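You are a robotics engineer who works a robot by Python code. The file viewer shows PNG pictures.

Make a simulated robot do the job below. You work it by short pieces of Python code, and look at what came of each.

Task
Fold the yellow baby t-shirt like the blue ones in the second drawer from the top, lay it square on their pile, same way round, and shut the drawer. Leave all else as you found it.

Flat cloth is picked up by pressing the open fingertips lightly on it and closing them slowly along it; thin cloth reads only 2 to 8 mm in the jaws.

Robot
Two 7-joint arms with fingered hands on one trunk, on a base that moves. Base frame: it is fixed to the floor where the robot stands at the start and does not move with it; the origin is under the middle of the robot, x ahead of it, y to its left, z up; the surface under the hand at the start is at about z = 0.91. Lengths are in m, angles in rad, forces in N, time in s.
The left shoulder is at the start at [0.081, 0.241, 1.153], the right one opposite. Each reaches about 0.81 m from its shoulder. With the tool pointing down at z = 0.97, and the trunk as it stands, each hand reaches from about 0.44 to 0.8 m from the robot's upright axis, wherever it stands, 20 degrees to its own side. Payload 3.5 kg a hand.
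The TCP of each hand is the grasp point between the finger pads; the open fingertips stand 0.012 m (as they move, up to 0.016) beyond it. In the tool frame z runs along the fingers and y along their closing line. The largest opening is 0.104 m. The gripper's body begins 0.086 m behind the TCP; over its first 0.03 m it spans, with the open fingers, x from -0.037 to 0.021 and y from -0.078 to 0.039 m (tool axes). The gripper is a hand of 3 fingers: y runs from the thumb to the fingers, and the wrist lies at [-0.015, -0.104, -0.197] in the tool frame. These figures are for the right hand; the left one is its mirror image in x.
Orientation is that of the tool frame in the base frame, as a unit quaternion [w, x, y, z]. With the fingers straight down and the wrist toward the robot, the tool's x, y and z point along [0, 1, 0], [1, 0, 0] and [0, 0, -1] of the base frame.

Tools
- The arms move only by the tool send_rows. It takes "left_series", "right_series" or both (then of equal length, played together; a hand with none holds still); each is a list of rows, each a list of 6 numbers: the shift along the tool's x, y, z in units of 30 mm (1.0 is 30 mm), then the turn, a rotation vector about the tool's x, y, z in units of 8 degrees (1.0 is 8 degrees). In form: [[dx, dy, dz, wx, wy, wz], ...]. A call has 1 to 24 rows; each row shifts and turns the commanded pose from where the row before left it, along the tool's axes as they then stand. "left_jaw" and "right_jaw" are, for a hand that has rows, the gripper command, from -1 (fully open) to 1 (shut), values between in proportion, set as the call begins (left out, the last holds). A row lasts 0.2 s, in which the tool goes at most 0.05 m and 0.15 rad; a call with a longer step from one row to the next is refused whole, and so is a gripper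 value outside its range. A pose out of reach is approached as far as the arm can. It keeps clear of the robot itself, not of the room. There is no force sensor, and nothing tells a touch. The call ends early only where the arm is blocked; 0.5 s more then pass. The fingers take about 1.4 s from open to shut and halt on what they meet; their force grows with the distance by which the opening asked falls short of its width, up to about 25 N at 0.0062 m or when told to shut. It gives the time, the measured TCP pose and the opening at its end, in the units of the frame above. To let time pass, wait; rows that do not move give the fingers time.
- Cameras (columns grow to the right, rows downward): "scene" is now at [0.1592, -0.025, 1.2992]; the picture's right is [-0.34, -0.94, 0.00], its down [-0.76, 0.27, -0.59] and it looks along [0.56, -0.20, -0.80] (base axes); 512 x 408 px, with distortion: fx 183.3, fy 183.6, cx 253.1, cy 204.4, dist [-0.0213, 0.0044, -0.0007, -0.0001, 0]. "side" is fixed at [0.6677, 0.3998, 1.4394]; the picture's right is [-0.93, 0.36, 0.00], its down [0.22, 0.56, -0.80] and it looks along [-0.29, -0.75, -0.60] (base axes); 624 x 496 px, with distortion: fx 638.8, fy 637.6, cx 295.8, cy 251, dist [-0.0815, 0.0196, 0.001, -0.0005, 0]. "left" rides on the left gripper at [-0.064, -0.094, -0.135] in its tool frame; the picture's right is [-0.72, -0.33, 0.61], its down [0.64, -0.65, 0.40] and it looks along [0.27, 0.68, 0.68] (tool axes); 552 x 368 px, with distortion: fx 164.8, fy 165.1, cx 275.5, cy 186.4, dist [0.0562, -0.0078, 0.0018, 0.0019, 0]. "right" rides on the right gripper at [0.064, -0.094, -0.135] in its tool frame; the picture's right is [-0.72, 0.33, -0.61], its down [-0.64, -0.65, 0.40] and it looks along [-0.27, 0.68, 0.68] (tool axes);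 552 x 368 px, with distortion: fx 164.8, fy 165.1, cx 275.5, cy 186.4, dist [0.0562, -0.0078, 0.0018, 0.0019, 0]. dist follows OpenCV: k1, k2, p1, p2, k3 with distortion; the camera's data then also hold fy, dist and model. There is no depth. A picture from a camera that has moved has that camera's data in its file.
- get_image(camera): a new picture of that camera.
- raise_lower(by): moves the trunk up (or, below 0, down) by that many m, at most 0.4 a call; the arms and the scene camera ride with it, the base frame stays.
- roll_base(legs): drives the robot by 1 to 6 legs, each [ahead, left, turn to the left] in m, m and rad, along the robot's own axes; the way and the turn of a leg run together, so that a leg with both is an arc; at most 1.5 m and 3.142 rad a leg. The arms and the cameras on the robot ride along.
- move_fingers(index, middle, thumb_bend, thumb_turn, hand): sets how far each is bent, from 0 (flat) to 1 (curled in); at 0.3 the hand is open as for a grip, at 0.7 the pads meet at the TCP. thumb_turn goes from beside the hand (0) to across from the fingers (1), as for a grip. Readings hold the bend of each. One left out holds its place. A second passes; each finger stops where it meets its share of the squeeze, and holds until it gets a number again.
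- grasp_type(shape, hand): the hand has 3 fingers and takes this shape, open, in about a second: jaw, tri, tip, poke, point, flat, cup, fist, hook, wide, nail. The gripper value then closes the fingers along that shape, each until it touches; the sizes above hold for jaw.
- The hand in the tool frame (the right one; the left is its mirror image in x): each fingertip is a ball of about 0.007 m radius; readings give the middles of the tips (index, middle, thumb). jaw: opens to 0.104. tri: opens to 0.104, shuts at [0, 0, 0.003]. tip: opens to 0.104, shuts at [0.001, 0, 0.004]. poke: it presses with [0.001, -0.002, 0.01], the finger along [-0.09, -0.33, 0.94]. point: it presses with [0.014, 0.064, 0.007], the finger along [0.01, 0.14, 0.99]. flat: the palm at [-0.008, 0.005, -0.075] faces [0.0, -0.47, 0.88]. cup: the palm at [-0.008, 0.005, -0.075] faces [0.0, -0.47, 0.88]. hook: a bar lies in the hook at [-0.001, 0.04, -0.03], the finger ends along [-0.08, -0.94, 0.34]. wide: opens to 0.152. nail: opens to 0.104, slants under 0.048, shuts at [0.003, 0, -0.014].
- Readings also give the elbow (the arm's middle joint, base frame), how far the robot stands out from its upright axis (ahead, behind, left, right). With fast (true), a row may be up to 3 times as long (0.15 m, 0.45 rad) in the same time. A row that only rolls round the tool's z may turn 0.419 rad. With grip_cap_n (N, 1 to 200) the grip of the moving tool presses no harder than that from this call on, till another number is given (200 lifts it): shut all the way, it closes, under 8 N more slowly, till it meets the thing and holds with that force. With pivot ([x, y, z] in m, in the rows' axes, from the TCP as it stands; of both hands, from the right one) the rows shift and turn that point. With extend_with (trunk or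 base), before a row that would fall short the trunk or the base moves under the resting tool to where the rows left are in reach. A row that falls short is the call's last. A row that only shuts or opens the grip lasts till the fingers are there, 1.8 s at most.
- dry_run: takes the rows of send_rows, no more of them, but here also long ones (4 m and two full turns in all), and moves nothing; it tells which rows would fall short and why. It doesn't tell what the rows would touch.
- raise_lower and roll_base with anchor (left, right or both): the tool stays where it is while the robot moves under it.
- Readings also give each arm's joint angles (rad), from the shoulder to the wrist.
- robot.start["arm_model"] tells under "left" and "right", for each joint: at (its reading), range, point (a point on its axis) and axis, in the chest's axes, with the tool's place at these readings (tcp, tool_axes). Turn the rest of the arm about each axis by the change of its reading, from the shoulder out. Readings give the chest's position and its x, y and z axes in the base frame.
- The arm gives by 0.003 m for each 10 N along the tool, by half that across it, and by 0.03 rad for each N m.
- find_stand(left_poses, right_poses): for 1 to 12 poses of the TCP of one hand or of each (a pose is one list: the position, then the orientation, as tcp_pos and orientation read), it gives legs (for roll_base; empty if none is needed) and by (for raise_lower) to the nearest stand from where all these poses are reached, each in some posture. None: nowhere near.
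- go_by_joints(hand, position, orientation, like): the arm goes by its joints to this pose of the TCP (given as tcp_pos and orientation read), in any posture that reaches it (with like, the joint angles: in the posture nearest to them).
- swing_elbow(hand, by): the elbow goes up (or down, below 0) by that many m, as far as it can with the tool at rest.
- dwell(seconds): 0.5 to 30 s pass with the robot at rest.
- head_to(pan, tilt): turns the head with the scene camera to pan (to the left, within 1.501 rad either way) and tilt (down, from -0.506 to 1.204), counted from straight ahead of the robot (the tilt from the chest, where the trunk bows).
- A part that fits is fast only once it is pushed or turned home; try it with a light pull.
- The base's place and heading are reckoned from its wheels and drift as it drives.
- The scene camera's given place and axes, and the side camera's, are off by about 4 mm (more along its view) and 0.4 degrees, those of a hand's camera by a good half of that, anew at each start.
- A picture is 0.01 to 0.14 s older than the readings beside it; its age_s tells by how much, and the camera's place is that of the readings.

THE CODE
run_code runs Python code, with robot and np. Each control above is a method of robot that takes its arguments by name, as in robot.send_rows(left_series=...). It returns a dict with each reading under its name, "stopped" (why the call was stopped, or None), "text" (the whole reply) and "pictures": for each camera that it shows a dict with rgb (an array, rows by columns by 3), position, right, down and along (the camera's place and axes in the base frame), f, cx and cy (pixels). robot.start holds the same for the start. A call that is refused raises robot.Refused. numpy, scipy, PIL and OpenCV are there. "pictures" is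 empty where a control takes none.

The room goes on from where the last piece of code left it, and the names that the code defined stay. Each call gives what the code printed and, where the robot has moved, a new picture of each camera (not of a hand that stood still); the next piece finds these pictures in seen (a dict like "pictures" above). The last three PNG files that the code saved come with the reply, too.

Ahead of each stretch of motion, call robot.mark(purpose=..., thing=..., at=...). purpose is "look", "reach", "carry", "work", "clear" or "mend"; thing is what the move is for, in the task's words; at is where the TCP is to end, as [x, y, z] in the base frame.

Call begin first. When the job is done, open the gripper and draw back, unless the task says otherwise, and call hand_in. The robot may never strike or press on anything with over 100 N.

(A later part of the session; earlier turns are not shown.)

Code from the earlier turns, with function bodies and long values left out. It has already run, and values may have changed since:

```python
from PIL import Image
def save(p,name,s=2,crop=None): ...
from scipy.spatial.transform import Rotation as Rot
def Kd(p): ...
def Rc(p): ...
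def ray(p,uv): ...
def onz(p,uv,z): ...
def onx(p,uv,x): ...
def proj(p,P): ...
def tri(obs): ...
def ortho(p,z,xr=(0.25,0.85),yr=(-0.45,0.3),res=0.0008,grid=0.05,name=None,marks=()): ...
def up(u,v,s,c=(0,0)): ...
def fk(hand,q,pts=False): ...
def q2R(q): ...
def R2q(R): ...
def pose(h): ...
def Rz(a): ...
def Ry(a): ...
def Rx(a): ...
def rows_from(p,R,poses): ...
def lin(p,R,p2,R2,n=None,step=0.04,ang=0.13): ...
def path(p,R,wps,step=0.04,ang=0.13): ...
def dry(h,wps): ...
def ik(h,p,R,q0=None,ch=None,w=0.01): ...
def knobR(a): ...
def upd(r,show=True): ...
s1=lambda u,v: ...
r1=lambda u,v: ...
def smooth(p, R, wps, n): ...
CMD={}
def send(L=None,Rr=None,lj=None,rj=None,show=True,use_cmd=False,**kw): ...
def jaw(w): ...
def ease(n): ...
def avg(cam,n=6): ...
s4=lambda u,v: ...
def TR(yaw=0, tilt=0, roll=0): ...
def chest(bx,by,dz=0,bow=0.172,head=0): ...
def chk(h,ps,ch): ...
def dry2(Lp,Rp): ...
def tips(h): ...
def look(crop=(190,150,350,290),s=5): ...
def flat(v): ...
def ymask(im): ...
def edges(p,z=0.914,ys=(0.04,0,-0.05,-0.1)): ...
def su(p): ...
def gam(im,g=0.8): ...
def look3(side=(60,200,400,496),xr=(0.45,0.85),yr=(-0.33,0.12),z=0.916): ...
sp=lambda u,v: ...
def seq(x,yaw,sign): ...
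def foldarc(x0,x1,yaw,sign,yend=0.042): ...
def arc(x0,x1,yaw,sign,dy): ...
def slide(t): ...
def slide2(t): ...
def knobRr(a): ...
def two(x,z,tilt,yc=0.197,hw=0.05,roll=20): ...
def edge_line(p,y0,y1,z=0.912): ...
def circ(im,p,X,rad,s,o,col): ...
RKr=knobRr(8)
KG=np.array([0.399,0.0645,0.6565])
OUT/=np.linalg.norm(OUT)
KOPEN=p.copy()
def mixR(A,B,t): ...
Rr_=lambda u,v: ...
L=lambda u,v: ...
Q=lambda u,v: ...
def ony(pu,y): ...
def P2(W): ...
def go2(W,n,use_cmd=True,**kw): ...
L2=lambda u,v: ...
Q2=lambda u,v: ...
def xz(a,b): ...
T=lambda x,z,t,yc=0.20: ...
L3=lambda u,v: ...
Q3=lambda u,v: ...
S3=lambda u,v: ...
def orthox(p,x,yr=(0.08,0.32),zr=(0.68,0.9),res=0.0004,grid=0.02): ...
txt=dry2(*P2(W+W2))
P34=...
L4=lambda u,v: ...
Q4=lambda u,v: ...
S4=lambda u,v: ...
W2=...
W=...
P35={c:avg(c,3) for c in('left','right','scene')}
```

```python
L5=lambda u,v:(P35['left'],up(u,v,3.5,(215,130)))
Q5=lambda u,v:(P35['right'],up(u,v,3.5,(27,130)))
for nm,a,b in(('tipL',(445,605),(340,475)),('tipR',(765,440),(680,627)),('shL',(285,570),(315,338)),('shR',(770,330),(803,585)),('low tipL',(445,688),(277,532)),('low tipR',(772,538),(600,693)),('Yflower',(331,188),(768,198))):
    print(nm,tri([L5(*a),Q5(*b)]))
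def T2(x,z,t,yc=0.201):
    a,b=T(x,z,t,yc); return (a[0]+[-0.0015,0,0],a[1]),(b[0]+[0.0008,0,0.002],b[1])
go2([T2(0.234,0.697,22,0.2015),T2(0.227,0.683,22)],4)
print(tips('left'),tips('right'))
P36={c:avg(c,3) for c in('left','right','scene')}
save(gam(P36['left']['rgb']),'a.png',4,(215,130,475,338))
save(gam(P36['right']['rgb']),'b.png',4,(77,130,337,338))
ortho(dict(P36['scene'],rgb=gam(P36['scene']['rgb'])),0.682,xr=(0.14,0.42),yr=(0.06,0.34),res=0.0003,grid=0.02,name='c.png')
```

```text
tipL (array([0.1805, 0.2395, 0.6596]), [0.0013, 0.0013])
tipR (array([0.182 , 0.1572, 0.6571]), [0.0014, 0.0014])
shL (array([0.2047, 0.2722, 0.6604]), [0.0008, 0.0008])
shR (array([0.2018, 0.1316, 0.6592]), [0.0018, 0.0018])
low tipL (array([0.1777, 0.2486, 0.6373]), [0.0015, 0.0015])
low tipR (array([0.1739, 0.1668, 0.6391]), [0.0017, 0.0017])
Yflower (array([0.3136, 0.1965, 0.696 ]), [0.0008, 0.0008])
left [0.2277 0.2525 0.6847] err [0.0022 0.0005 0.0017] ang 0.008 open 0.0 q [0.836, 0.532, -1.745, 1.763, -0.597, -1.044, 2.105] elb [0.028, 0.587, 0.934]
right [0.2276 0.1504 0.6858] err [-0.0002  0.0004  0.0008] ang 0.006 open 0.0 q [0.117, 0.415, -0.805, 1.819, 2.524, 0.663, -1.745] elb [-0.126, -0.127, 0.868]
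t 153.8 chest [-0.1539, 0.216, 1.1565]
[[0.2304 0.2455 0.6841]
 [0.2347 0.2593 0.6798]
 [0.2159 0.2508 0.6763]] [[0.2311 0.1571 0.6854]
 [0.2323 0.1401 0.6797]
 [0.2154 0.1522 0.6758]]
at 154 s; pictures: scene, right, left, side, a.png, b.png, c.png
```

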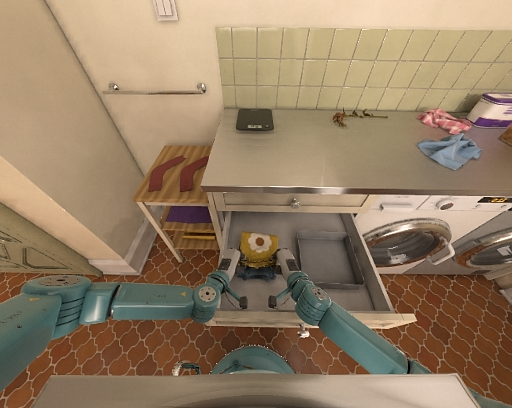

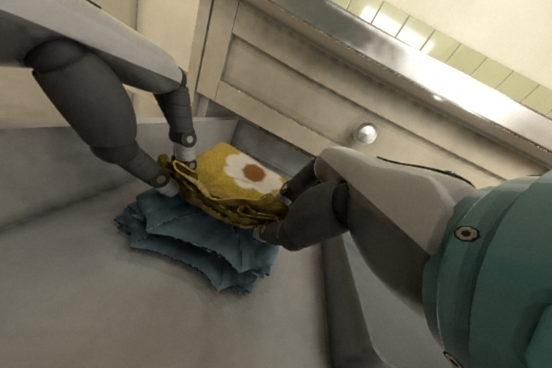

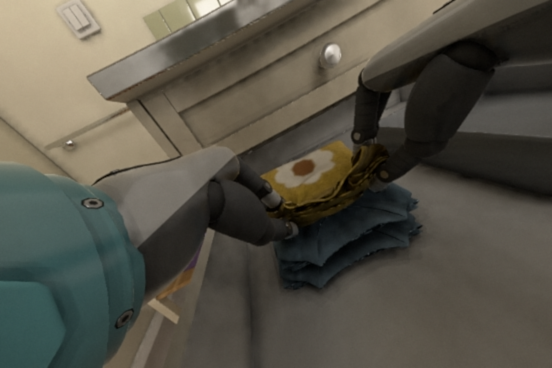

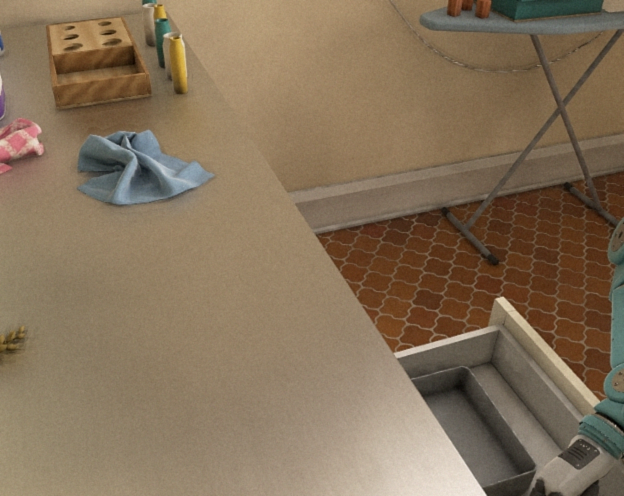

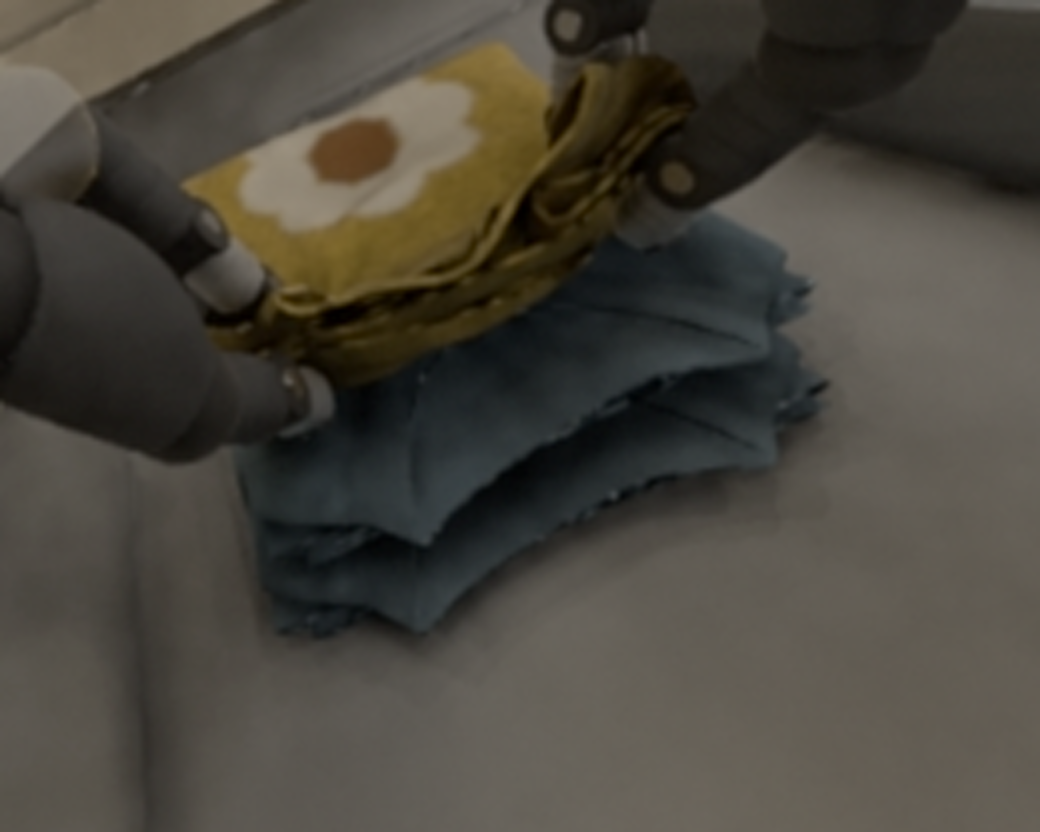

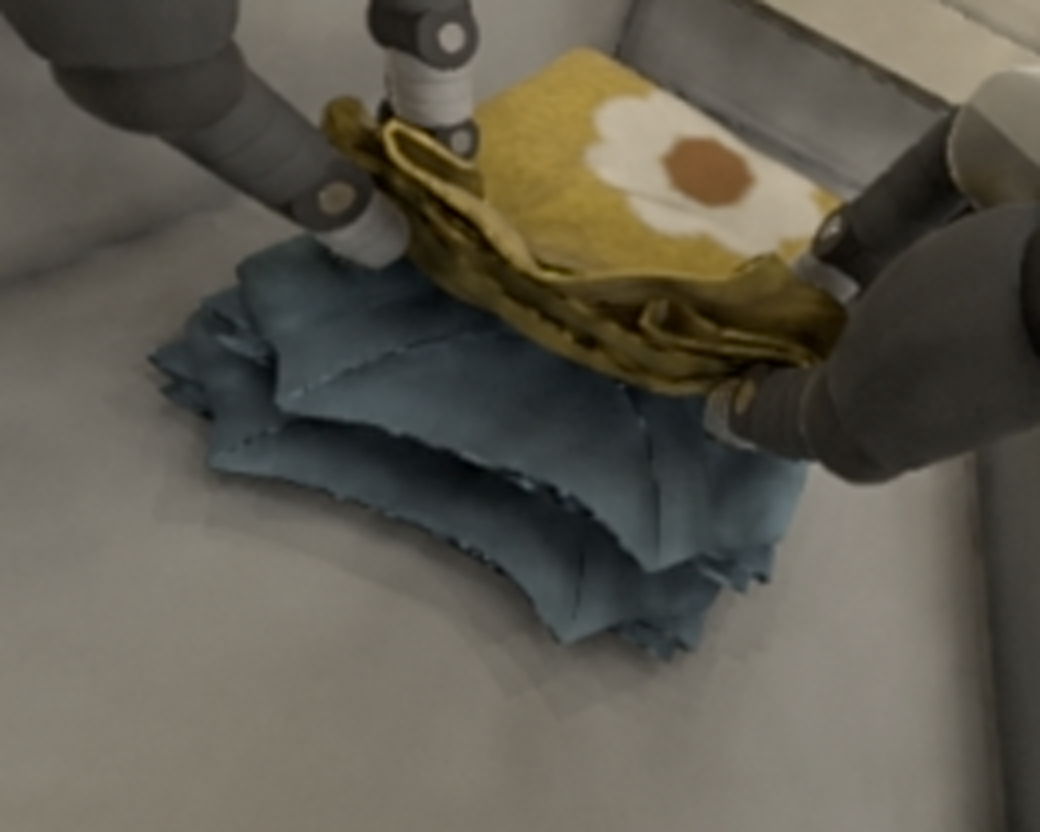

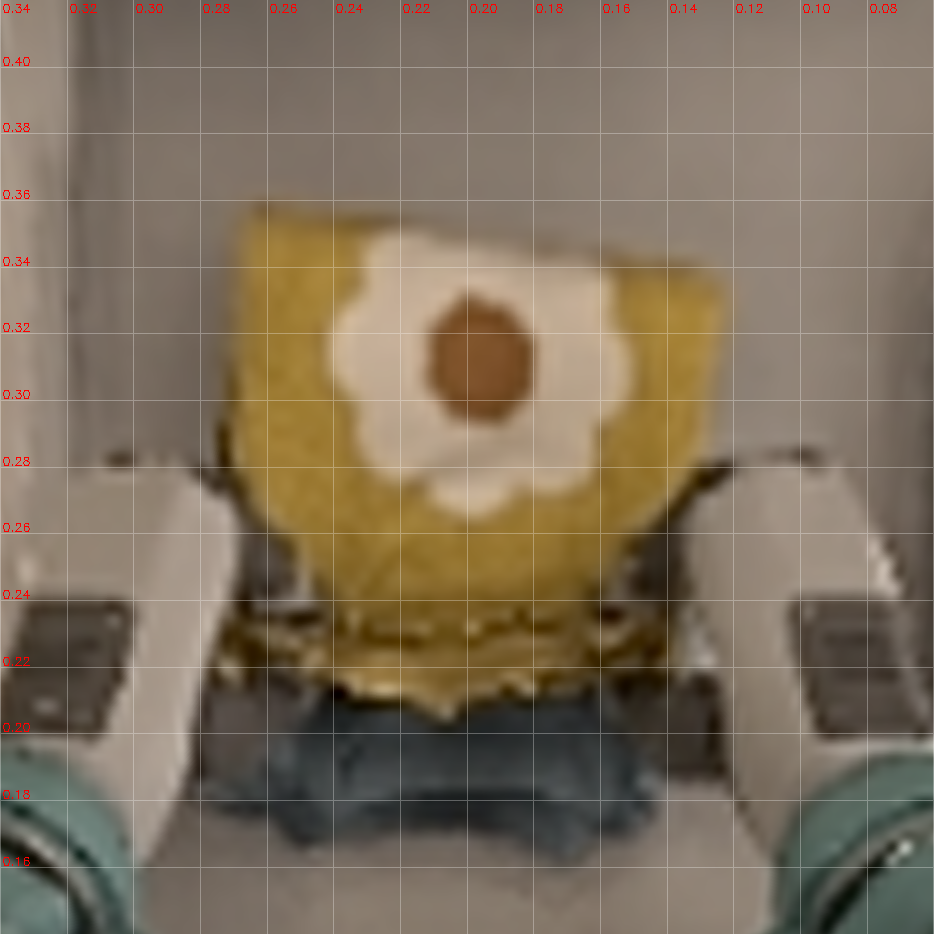

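```python
L6=lambda u,v:(P36['left'],up(u,v,4,(215,130)))
Q6=lambda u,v:(P36['right'],up(u,v,4,(77,130)))
def S6(x,y,z=0.682,P=None):
    P=P or P36['scene']; return (P,tuple(proj(P,np.array([[x,y,z]]))[0]))
print('far L',tri([L6(182,183),Q6(580,48),S6(0.358,0.267)]))
print('far R',tri([L6(503,43),S6(0.337,0.121)]))
print('flower',tri([L6(354,150),Q6(708,172),S6(0.312,0.196)]))
print('prev far L',tri([Q5(660,108),S6(0.368,0.269,0.675,P35['scene'])]),'prev far R',tri([L5(455,97),S6(0.357,0.122,0.675,P35['scene'])]))
print('prev flower',tri([L5(331,188),Q5(768,198),S6(0.333,0.198,0.675,P35['scene'])]))
for nm,a,b in(('tipL',(428,545),(275,405)),('tipR',(768,352),(655,572)),('shL',(250,515),(238,268)),('low tipL',(425,633),(210,463)),('low tipR',(776,463),(565,643))):
    print(nm,tri([L6(*a),Q6(*b)]))
a=ortho(dict(P36['left'],rgb=gam(P36['left']['rgb'],0.6)),0.688,xr=(0.2,0.40),yr=(0.10,0.30),res=0.0004,grid=0.02)
b=ortho(dict(P36['right'],rgb=gam(P36['right']['rgb'],0.6)),0.688,xr=(0.2,0.40),yr=(0.10,0.30),res=0.0004,grid=0.02)
Image.fromarray(np.hstack([a,b])).save('a.png')
```

```text
far L (array([0.3452, 0.2627, 0.6977]), [0.0073, 0.0051, 0.0037])
far R (array([0.3287, 0.1204, 0.6927]), [0.0027, 0.0027])
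flower (array([0.3059, 0.1948, 0.6909]), [0.0022, 0.0011, 0.0017])
prev far L (array([0.3599, 0.268 , 0.6874]), [0.0, 0.0]) prev far R (array([0.3439, 0.1229, 0.6932]), [0.0022, 0.0022])
prev flower (array([0.3218, 0.1969, 0.6919]), [0.0022, 0.0013, 0.0018])
tipL (array([0.1776, 0.2389, 0.6598]), [0.0004, 0.0004])
tipR (array([0.183 , 0.1556, 0.6563]), [0.0011, 0.0011])
shL (array([0.2058, 0.2735, 0.6595]), [0.0014, 0.0014])
low tipL (array([0.1759, 0.2483, 0.6387]), [0.0006, 0.0006])
low tipR (array([0.1737, 0.166 , 0.6379]), [0.0012, 0.0012])
at 154 s; pictures: a.png
```

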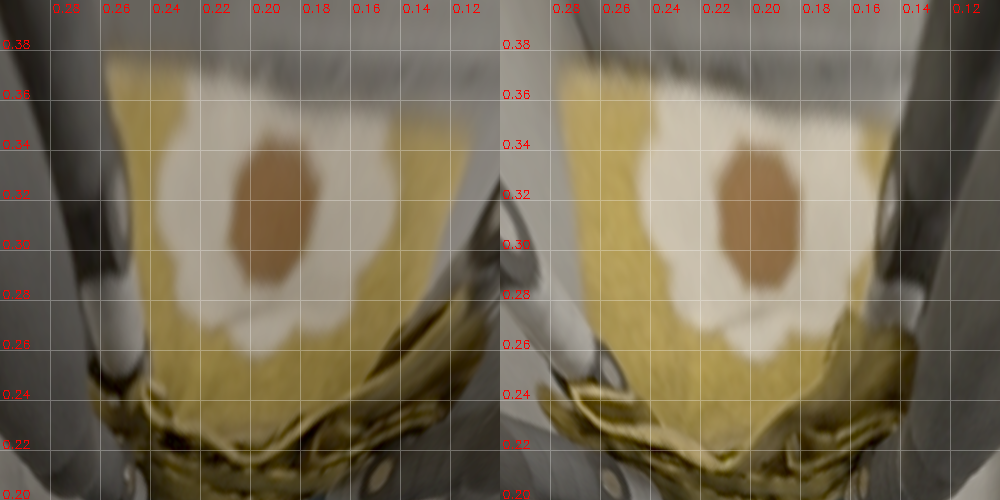

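```python
pl,Rl=CMD['left'];pr,Rr0=CMD['right']
Lp=lin(pl,Rl,pl+np.array([0.004,-0.0005,0.002]),Rz(3)@Rl,4);Rp=lin(pr,Rr0,pr+np.array([0.013,-0.0005,0.001]),Rz(3)@Rr0,4)
send(L=Lp,Rr=Rp,use_cmd=True)
P37={c:avg(c,3) for c in('left','right','scene')}
save(gam(P37['left']['rgb']),'a.png',4,(215,130,475,338))
save(gam(P37['right']['rgb']),'b.png',4,(77,130,337,338))
ortho(dict(P37['scene'],rgb=gam(P37['scene']['rgb'])),0.69,xr=(0.14,0.42),yr=(0.06,0.34),res=0.0003,grid=0.02,name='c.png')
```

```text
left [0.2306 0.2522 0.6859] err [0.0011 0.0007 0.0009] ang 0.009 open 0.0 q [0.824, 0.515, -1.726, 1.761, -0.579, -1.084, 2.1] elb [0.027, 0.582, 0.931]
right [0.2391 0.1498 0.6852] err [-0.0017  0.0003 -0.0008] ang 0.007 open 0.0 q [0.178, 0.449, -0.827, 1.789, 2.599, 0.616, -1.765] elb [-0.109, -0.136, 0.872]
t 155.0 chest [-0.1539, 0.2159, 1.1564]
at 155 s; pictures: scene, right, side, a.png, b.png, c.png
```

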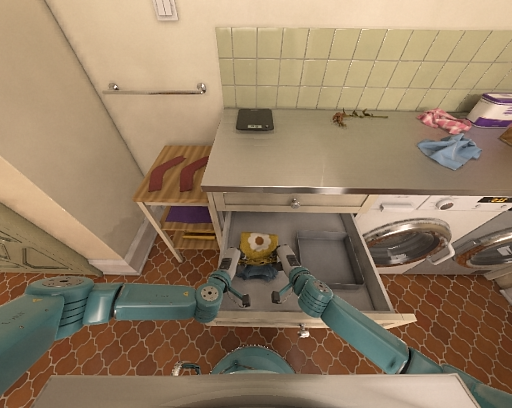

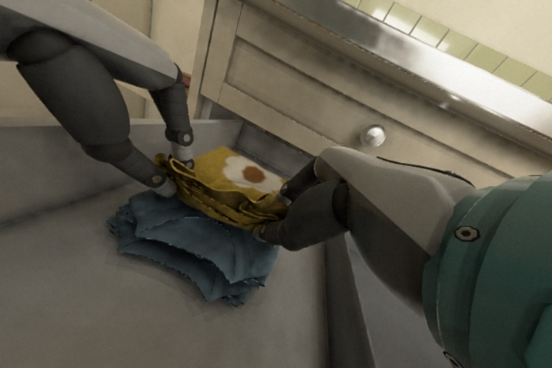

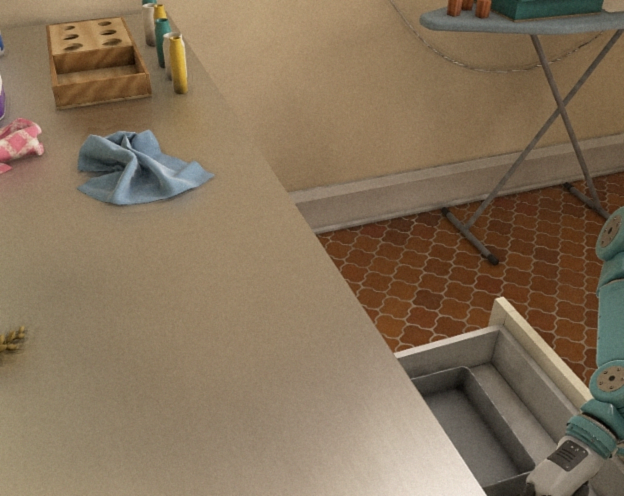

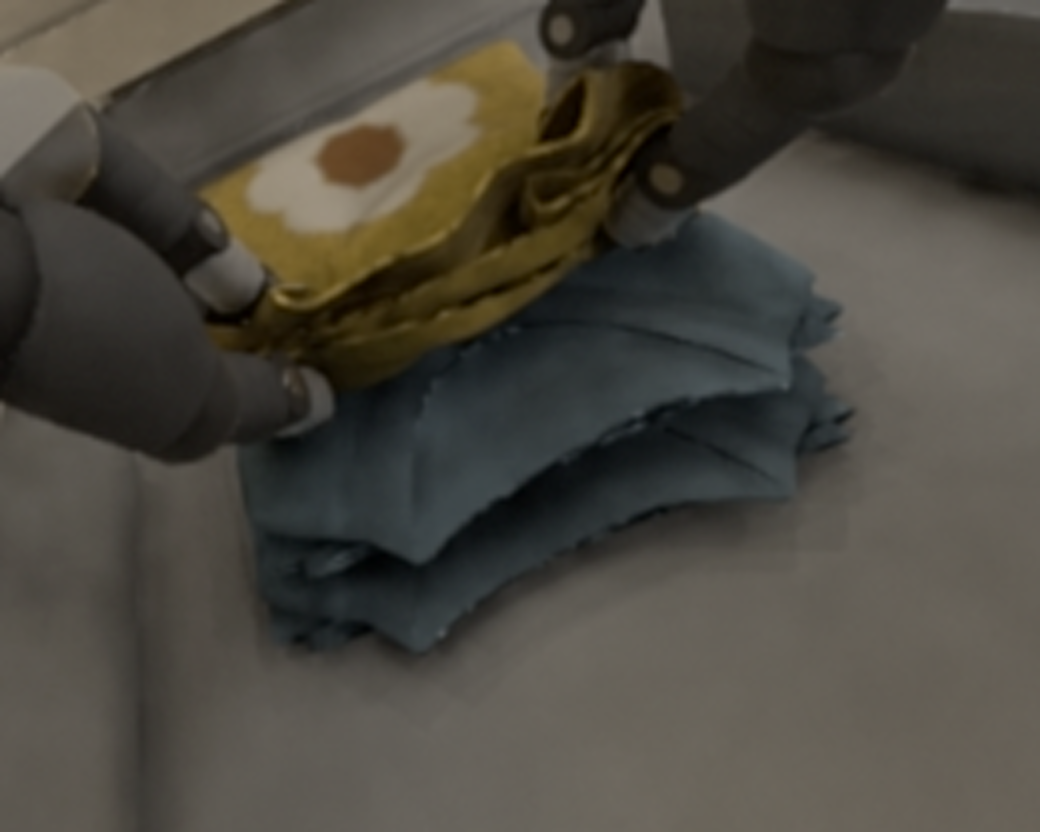

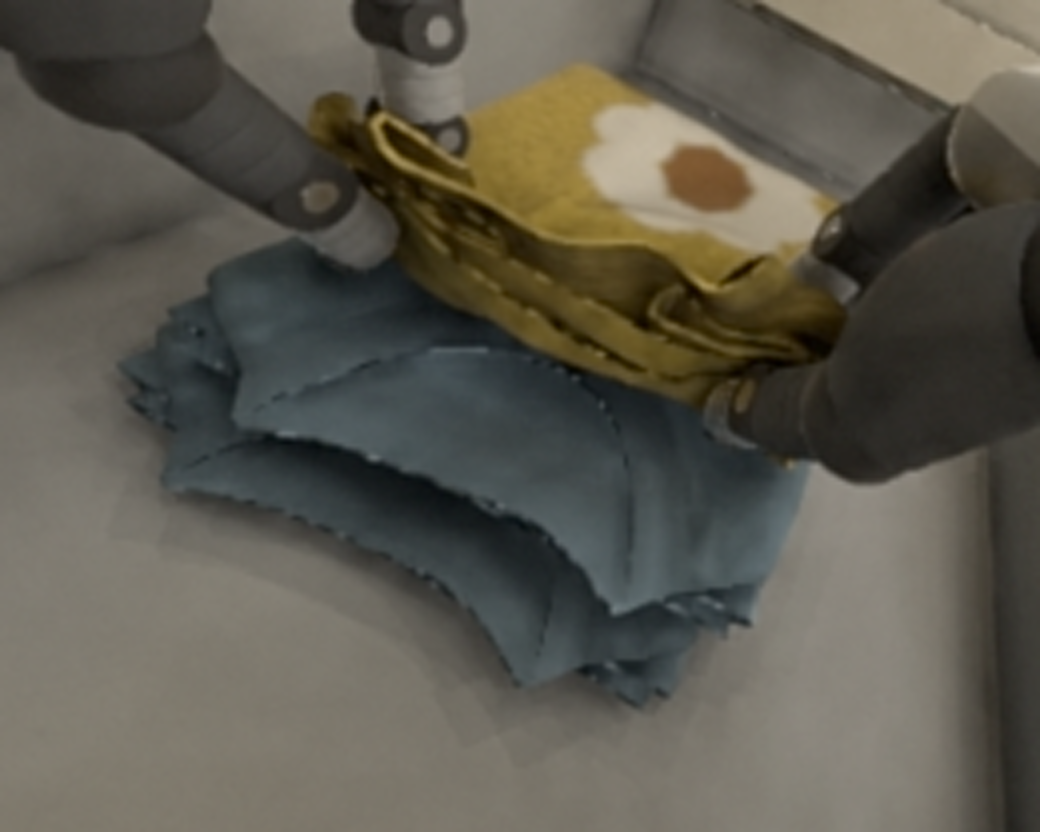

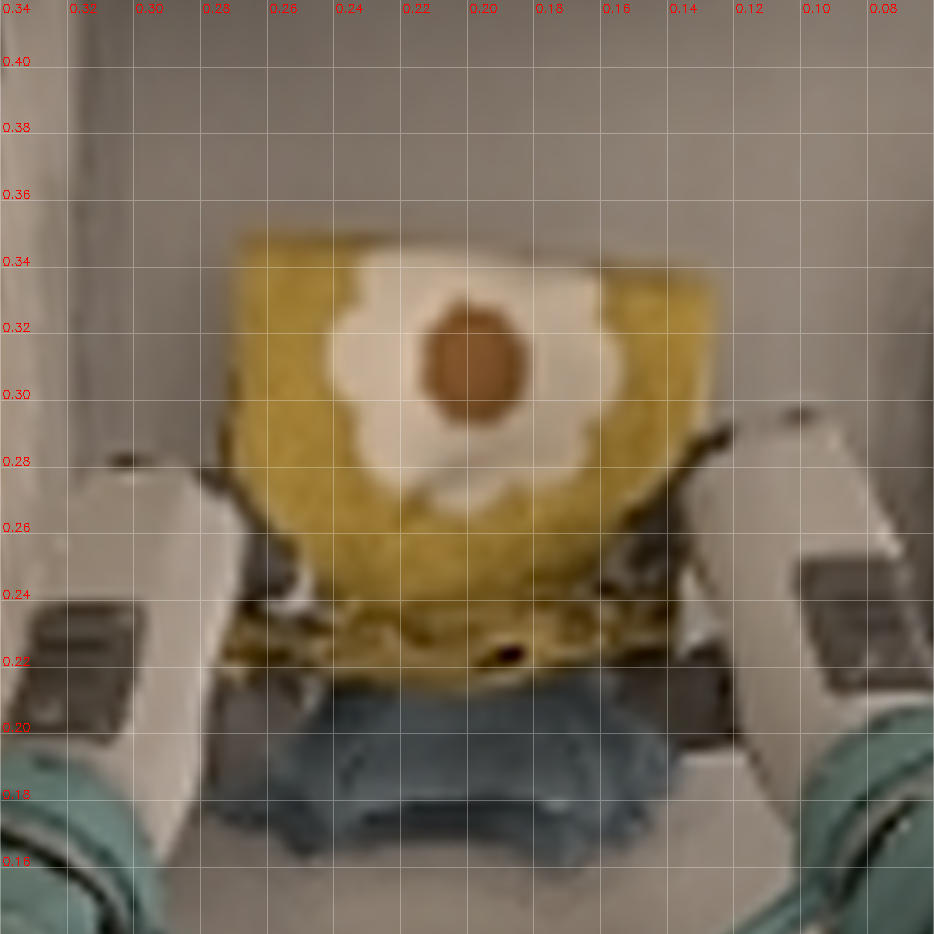

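```python
robot.mark(purpose='clear',thing='folded yellow t-shirt',at=[0.215,0.20,0.706])
pl,Rl=CMD['left'];pr,Rr0=CMD['right']
prof=[(0,0.001),(0,0.004),(-0.001,0.008),(-0.003,0.012),(-0.006,0.016),(-0.010,0.019),(-0.014,0.020),(-0.016,0.021)]
Lp=[(pl+np.array([a,0,b]),Rl) for a,b in prof];Rp=[(pr+np.array([a*1.4,0,b]),Rr0) for a,b in prof]
send(L=Lp,Rr=Rp,lj=jaw(0.08),rj=jaw(0.08),use_cmd=True)
print(tips('left'),tips('right'))
P38={c:avg(c,3) for c in('left','right','scene')}
save(gam(P38['left']['rgb']),'a.png',4,(215,130,475,338))
save(gam(P38['right']['rgb']),'b.png',4,(77,130,337,338))
ortho(dict(P38['scene'],rgb=gam(P38['scene']['rgb'])),0.685,xr=(0.14,0.42),yr=(0.06,0.34),res=0.0003,grid=0.02,name='c.png')
```

```text
left [0.2147 0.2522 0.7056] err [ 0.0012  0.0007 -0.0004] ang 0.003 open 0.0804 q [0.812, 0.545, -1.716, 1.874, -0.564, -1.161, 2.042] elb [0.022, 0.59, 0.932]
right [0.2177 0.1491 0.705 ] err [-0.0007 -0.0004 -0.002 ] ang 0.005 open 0.0791 q [0.14, 0.499, -0.846, 1.918, 2.609, 0.691, -1.78] elb [-0.12, -0.15, 0.877]
t 157.0 chest [-0.1535, 0.2158, 1.1564]
[[0.2597 0.2466 0.7217]
 [0.2608 0.2626 0.7167]
 [0.1718 0.2501 0.6851]] [[0.2626 0.1576 0.7215]
 [0.2642 0.1418 0.7151]
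 [0.1737 0.1477 0.6839]]
at 157 s; pictures: scene, right, left, side, a.png, b.png, c.png
```

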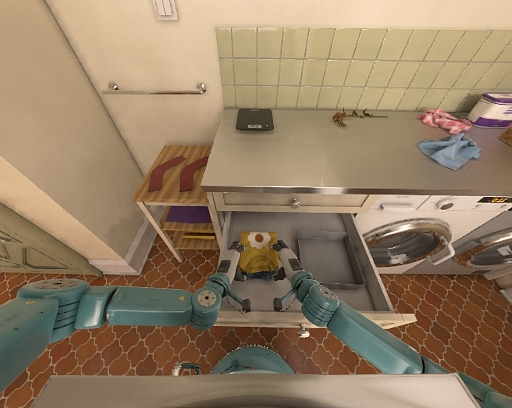

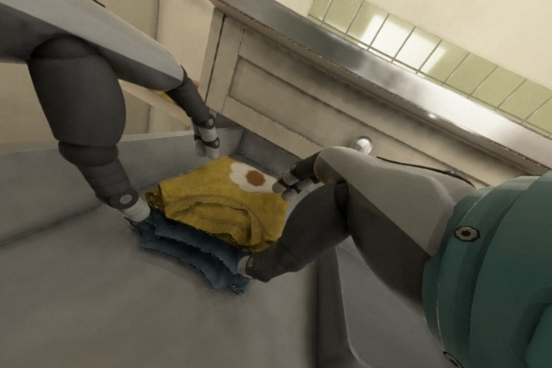

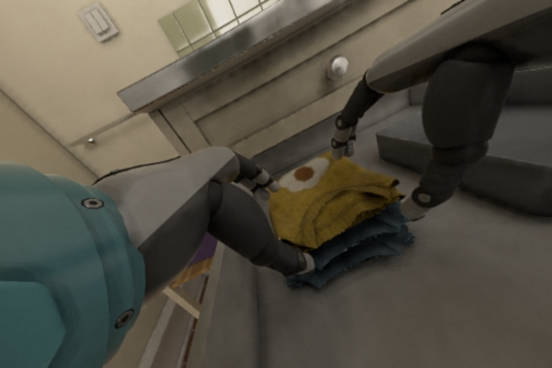

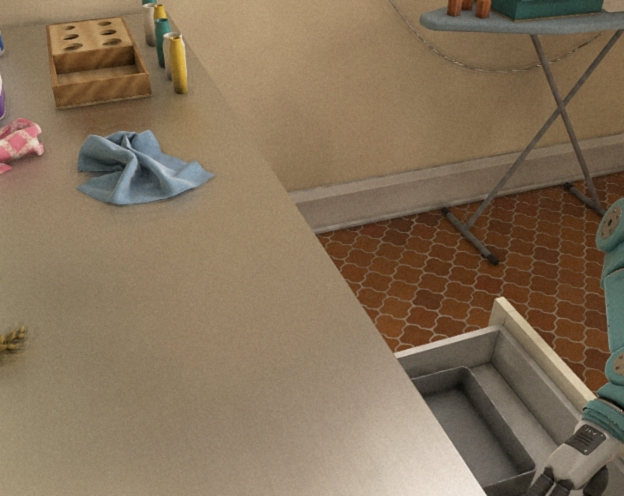

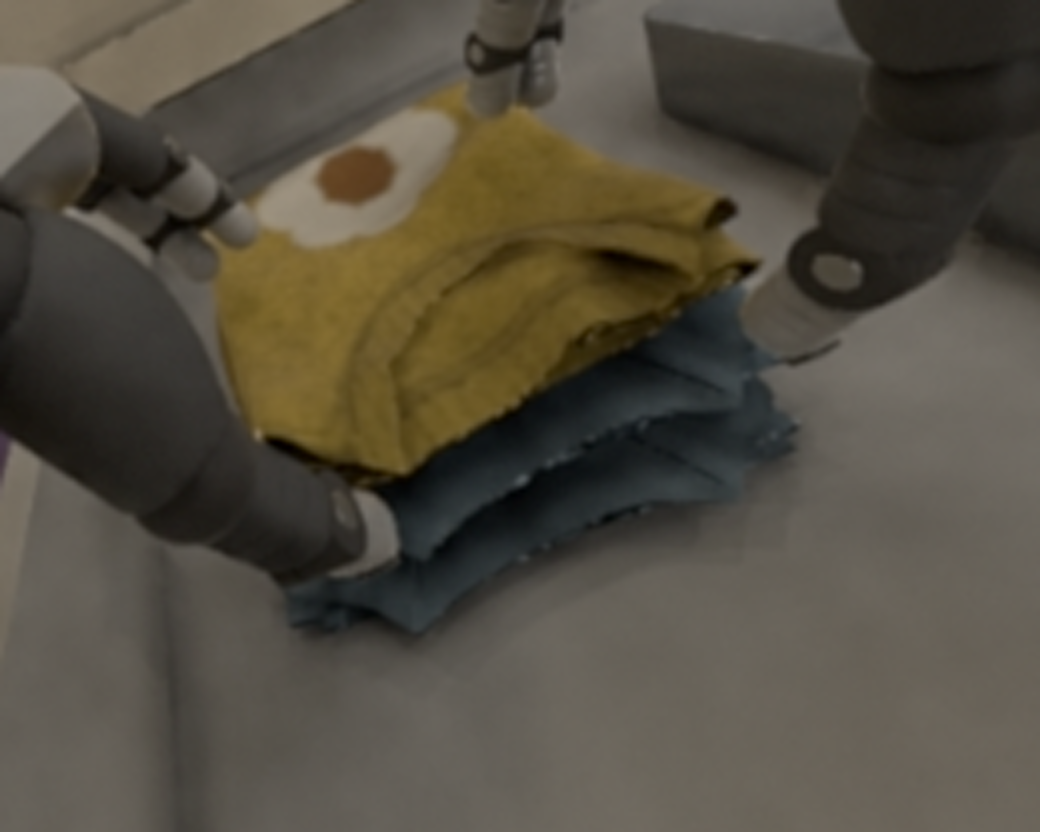

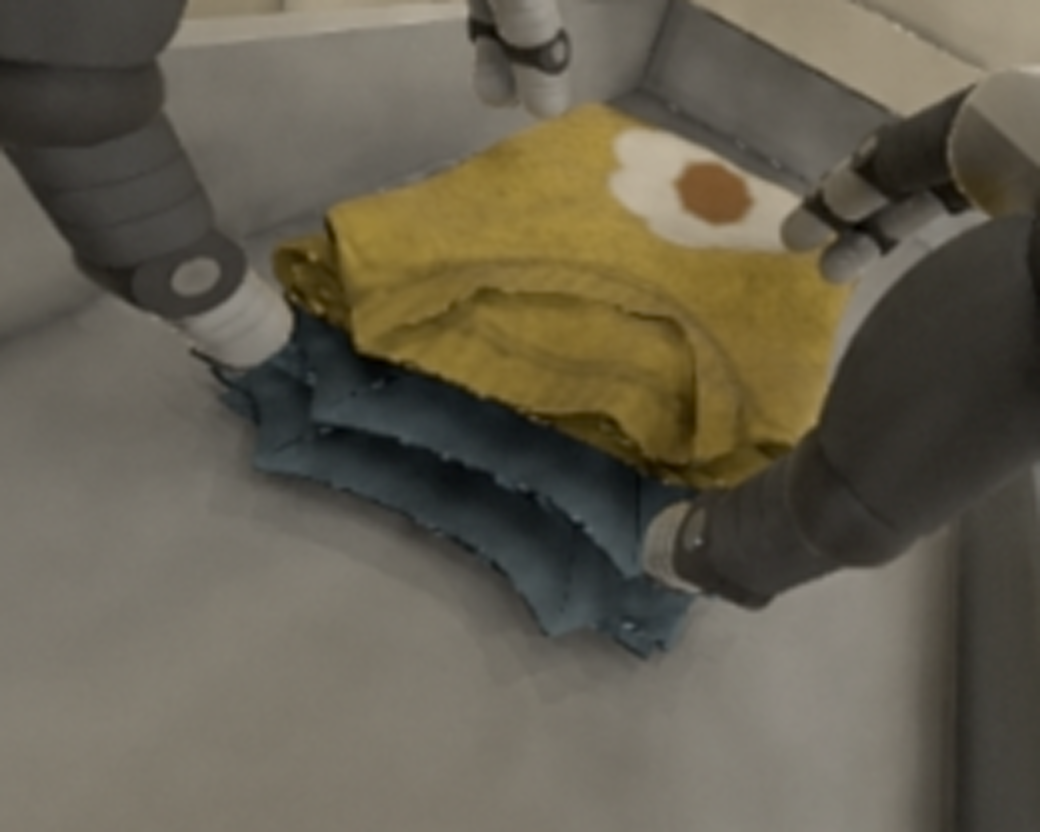

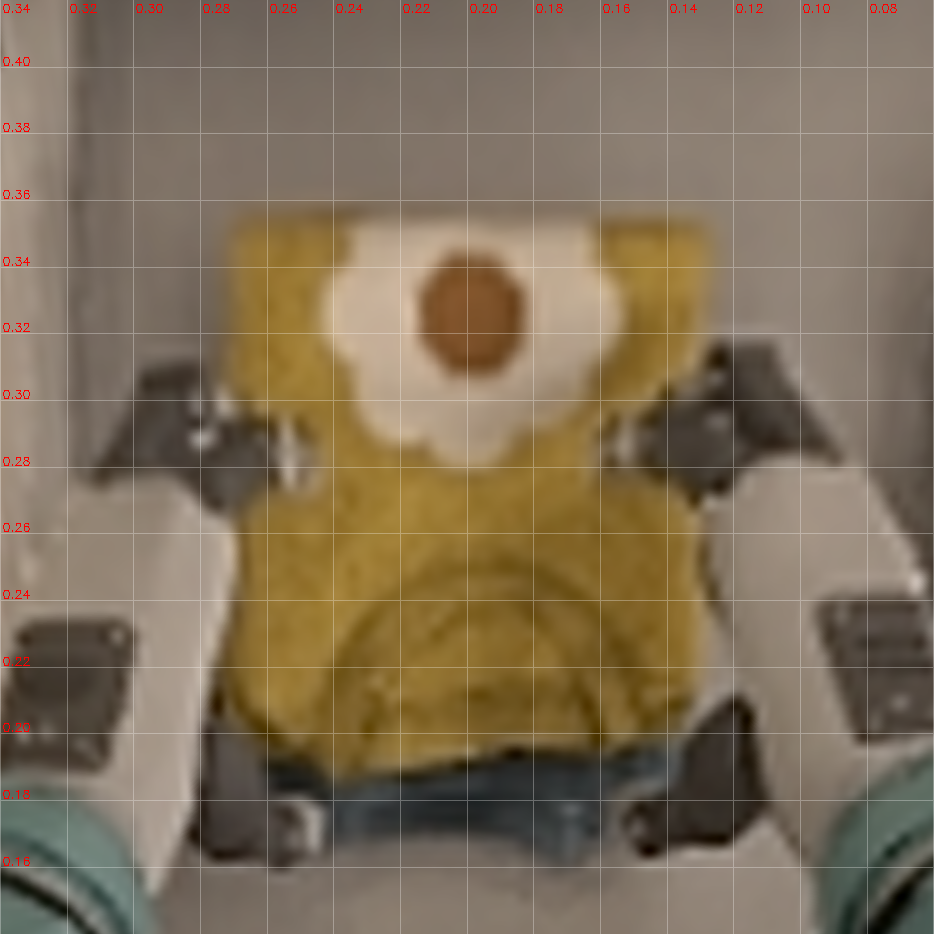

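```python
L8=lambda u,v:(P38['left'],up(u,v,4,(215,130)))
Q8=lambda u,v:(P38['right'],up(u,v,4,(77,130)))
for nm,a,b in(('Y tipL',(405,475),(355,352)),('Y tipR',(697,275),(690,465)),('Y shL',(262,435),(330,213)),('Y flower',(356,176),(714,193)),('B tipL',(420,560),(312,420)),('B tipR',(738,405),(630,577)),('low tipL',(415,633),(255,467)),('low tipR',(738,497),(553,637))):
    print(nm,tri([L8(*a),Q8(*b)]))
print('Y flower3',tri([L8(356,176),Q8(714,193),S6(0.325,0.198,0.685,P38['scene'])]))
print(KG,KOPEN,OUT,np.round(RKr,3))
pr,Rr0=pose('right');pl,Rl=pose('left')
Rm=lambda t:Rr0@Rot.from_rotvec(Rot.from_matrix(Rr0.T@RKr).as_rotvec()*t).as_matrix()
print('turn',Rot.from_matrix(Rr0.T@RKr).magnitude())
WA=[(np.array([0.205,0.14,0.76]),Rr0),(np.array([0.15,0.11,0.805]),Rm(0.15)),(np.array([0.06,0.08,0.80]),Rm(0.45)),(np.array([-0.005,0.07,0.745]),Rm(0.8)),(np.array([-0.015,0.069,0.675]),Rm(1)),(np.array(KOPEN),RKr),(np.array(KG),RKr)]
print(dry2(None,WA))
WB=[(np.array([0.205,0.14,0.76]),Rr0),(np.array([0.15,0.12,0.79]),TR(5,28,20)),(np.array([0.06,0.11,0.78]),TR(15,40,20)),(np.array([0.01,0.11,0.745]),TR(20,50,20)),(np.array([0.015,0.11,0.712]),TR(20,55,20)),(np.array([0.2,0.11,0.712]),TR(10,62,20)),(np.array([0.40,0.11,0.712]),TR(0,70,20))]
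print(dry2(None,WB))
```

```text
Y tipL (array([0.1804, 0.2336, 0.6827]), [0.0015, 0.0015])
Y tipR (array([0.1869, 0.1561, 0.6929]), [0.0015, 0.0015])
Y shL (array([0.1994, 0.2607, 0.6956]), [0.0005, 0.0005])
Y flower (array([0.3136, 0.1966, 0.6933]), [0.0003, 0.0003])
B tipL (array([0.1798, 0.2397, 0.6567]), [0.0012, 0.0012])
B tipR (array([0.1829, 0.1558, 0.6559]), [0.0011, 0.0011])
low tipL (array([0.1777, 0.2493, 0.6361]), [0.0015, 0.0015])
low tipR (array([0.1746, 0.1654, 0.6375]), [0.0017, 0.0017])
Y flower3 (array([0.3216, 0.1971, 0.6897]), [0.0017, 0.0009, 0.0012])
[0.399  0.0645 0.6565] [0.0302 0.0688 0.6554] [-0.9999  0.013   0.    ] [[-0.139  0.026  0.99 ]
 [ 0.004  1.    -0.026]
 [-0.99   0.    -0.139]]
turn 1.9771262120660784
every row is in reach
right fingertips at the last pose, as now bent (base frame): [[0.404, 0.111, 0.65], [0.406, 0.111, 0.667], [0.401, 0.016, 0.658]]
every row is in reach
right fingertips at the last pose, as now bent (base frame): [[0.418, 0.116, 0.756], [0.423, 0.1, 0.754], [0.387, 0.11, 0.666]]
at 157 s; pictures: scene, side
```

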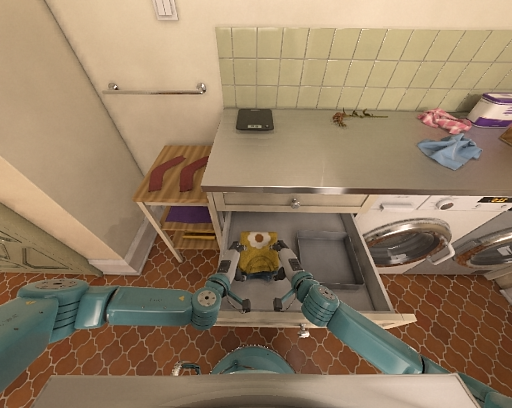

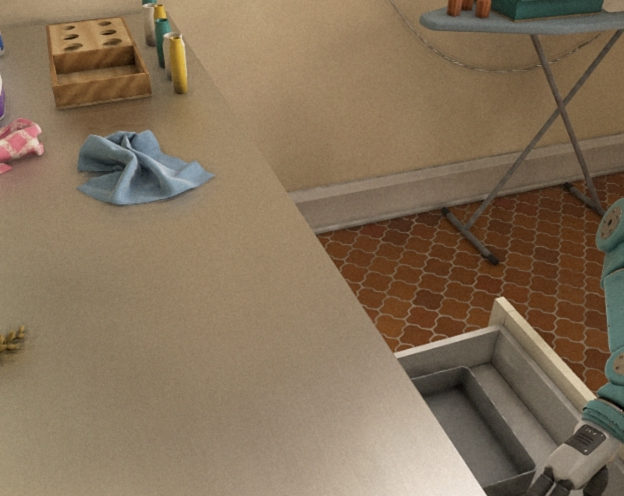

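```python
HP=[((0,0.05,0.003),0.012),((0,-0.05,0.003),0.012),((0.01,0.06,-0.04),0.016),((-0.015,0.06,-0.04),0.016),((0,-0.058,-0.04),0.015),((0,-0.06,-0.09),0.028),((-0.008,0.02,-0.09),0.03),((0.064,-0.094,-0.135),0.028),((-0.012,-0.06,-0.14),0.045),((-0.015,-0.104,-0.197),0.055)]
def boxd(p,lo,hi): return np.linalg.norm(np.maximum(0,np.maximum(np.array(lo)-p,p-np.array(hi))))
def clear(ps,boxes):
    out=[]
    for p,R in ps:
        d=[(min(boxd(p+R@np.array(a),*b) for b in boxes)-r,i) for i,(a,r) in enumerate(HP)]
        out.append(min(d))
    return out
boxes=[((0.044,-0.25,0.57),(0.064,0.37,0.735))]
pre=np.array(KOPEN)+np.array(OUT)*0.035
WA=[(np.array([0.208,0.145,0.76]),Rr0),(np.array([0.15,0.115,0.81]),Rm(0.15)),(np.array([0.06,0.085,0.81]),Rm(0.42)),(np.array([-0.008,0.072,0.755]),Rm(0.72)),(np.array([-0.022,0.069,0.69]),Rm(0.93)),(pre,RKr)]
Rp=smooth(*CMD['right'],WA,None);print(len(Rp))
for (p,R),c in zip(Rp,clear(Rp,boxes)): print(np.round(p,3),'%.3f'%c[0],c[1])
WL=[(np.array([0.207,0.255,0.76]),Rl),(np.array([0.19,0.29,0.85]),TR(0,28,-20)),(np.array([0.18,0.35,0.92]),TR(0,35,-20))]
Lp=smooth(*CMD['left'],WL,12)
print(dry2(Lp,Rp) if len(Rp)<=24 else 'long')
```

```text
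19
[0.215 0.148 0.732] 0.056 5
[0.205 0.143 0.767] 0.071 4
[0.184 0.132 0.792] 0.070 4
[0.157 0.119 0.807] 0.057 1
[0.132 0.107 0.816] 0.048 1
[0.11  0.099 0.819] 0.044 1
[0.091 0.092 0.819] 0.042 1
[0.073 0.088 0.815] 0.038 1
[0.057 0.084 0.809] 0.035 1
[0.042 0.081 0.8  ] 0.034 1
[0.028 0.078 0.79 ] 0.035 1
[0.014 0.076 0.779] 0.039 1
[0.002 0.073 0.766] 0.042 0
[-0.01   0.072  0.752] 0.038 0
[-0.02   0.07   0.738] 0.041 0
[-0.026  0.069  0.72 ] 0.048 0
[-0.025  0.069  0.698] 0.049 0
[-0.013  0.069  0.671] 0.040 0
[-0.005  0.069  0.655] 0.033 0
left hand would fall short: row 9, 10, 11, 12 (row 9: joint 4 at its end (1 is at the shoulder); short by 0.008 m and 0.0 rad; the last pose is in reach with the trunk moved by 0.05 m; with extend_with the robot looks for a place from which the rows are in reach)
left fingertips at the last pose, as now bent (base frame): [[0.219, 0.341, 0.946], [0.223, 0.357, 0.942], [0.142, 0.349, 0.891]]
right fingertips at the last pose, as now bent (base frame): [[0.0, 0.117, 0.649], [0.002, 0.117, 0.666], [-0.003, 0.022, 0.656]]
at 157 s; pictures: scene, side
```

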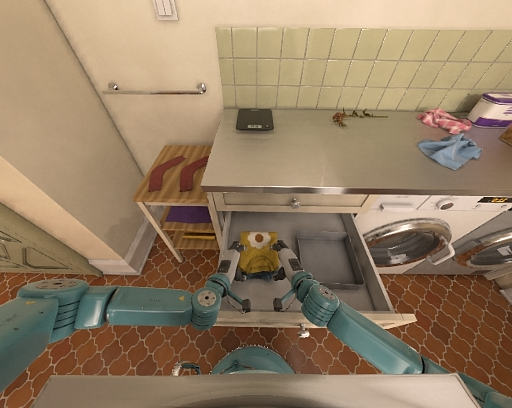

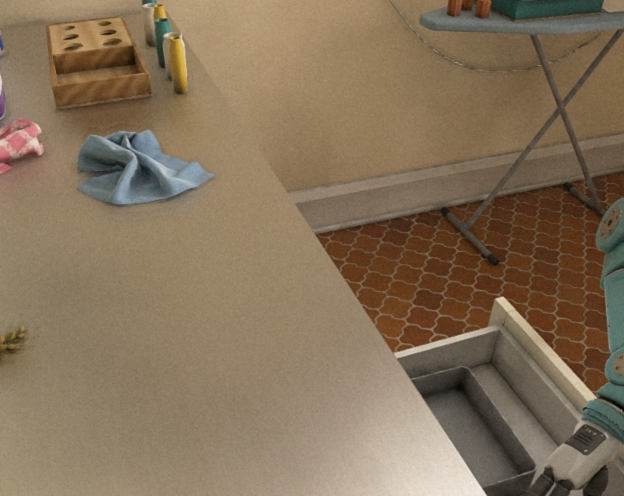

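```python
WL=[(np.array([0.208,0.255,0.755]),Rl),(np.array([0.21,0.29,0.815]),TR(0,28,-20)),(np.array([0.22,0.35,0.85]),TR(0,35,-20))]
Lp=smooth(*CMD['left'],WL,9)
Rp=[(CMD['right'][0]+np.array([-0.003,0,0.012]),CMD['right'][1])]+Rp
txt=dry2(Lp,Rp);print(txt.split('\n')[0])
if txt.startswith('every row'):
    robot.mark(purpose='reach',thing='knob of the second drawer',at=[float(v) for v in KOPEN])
    send(L=Lp,Rr=Rp,use_cmd=True)
    P39={c:avg(c,4) for c in('left','right','scene')}
    save(gam(P39['right']['rgb']),'a.png',2)
    save(gam(P39['left']['rgb']),'b.png',2)
    ortho(dict(P39['scene'],rgb=gam(P39['scene']['rgb'])),0.688,xr=(0.14,0.42),yr=(0.06,0.34),res=0.0003,grid=0.02,name='c.png')
```

```text
every row is in reach
left [0.2211 0.3504 0.8498] err [ 0.0011  0.0004 -0.0002] ang 0.005 open 0.0804 q [0.969, 1.018, -1.714, 2.358, -0.677, -1.117, 1.986] elb [-0.011, 0.699, 1.023]
right [-0.0051  0.0697  0.6543] err [-0.0003  0.0004 -0.0011] ang 0.005 open 0.0791 q [-0.187, 0.702, -1.255, 1.508, 0.887, 1.028, -2.154] elb [-0.208, -0.199, 0.918]
t 161.4 chest [-0.1536, 0.2159, 1.1568]
at 161 s; pictures: scene, right, left, side, a.png, b.png, c.png
```

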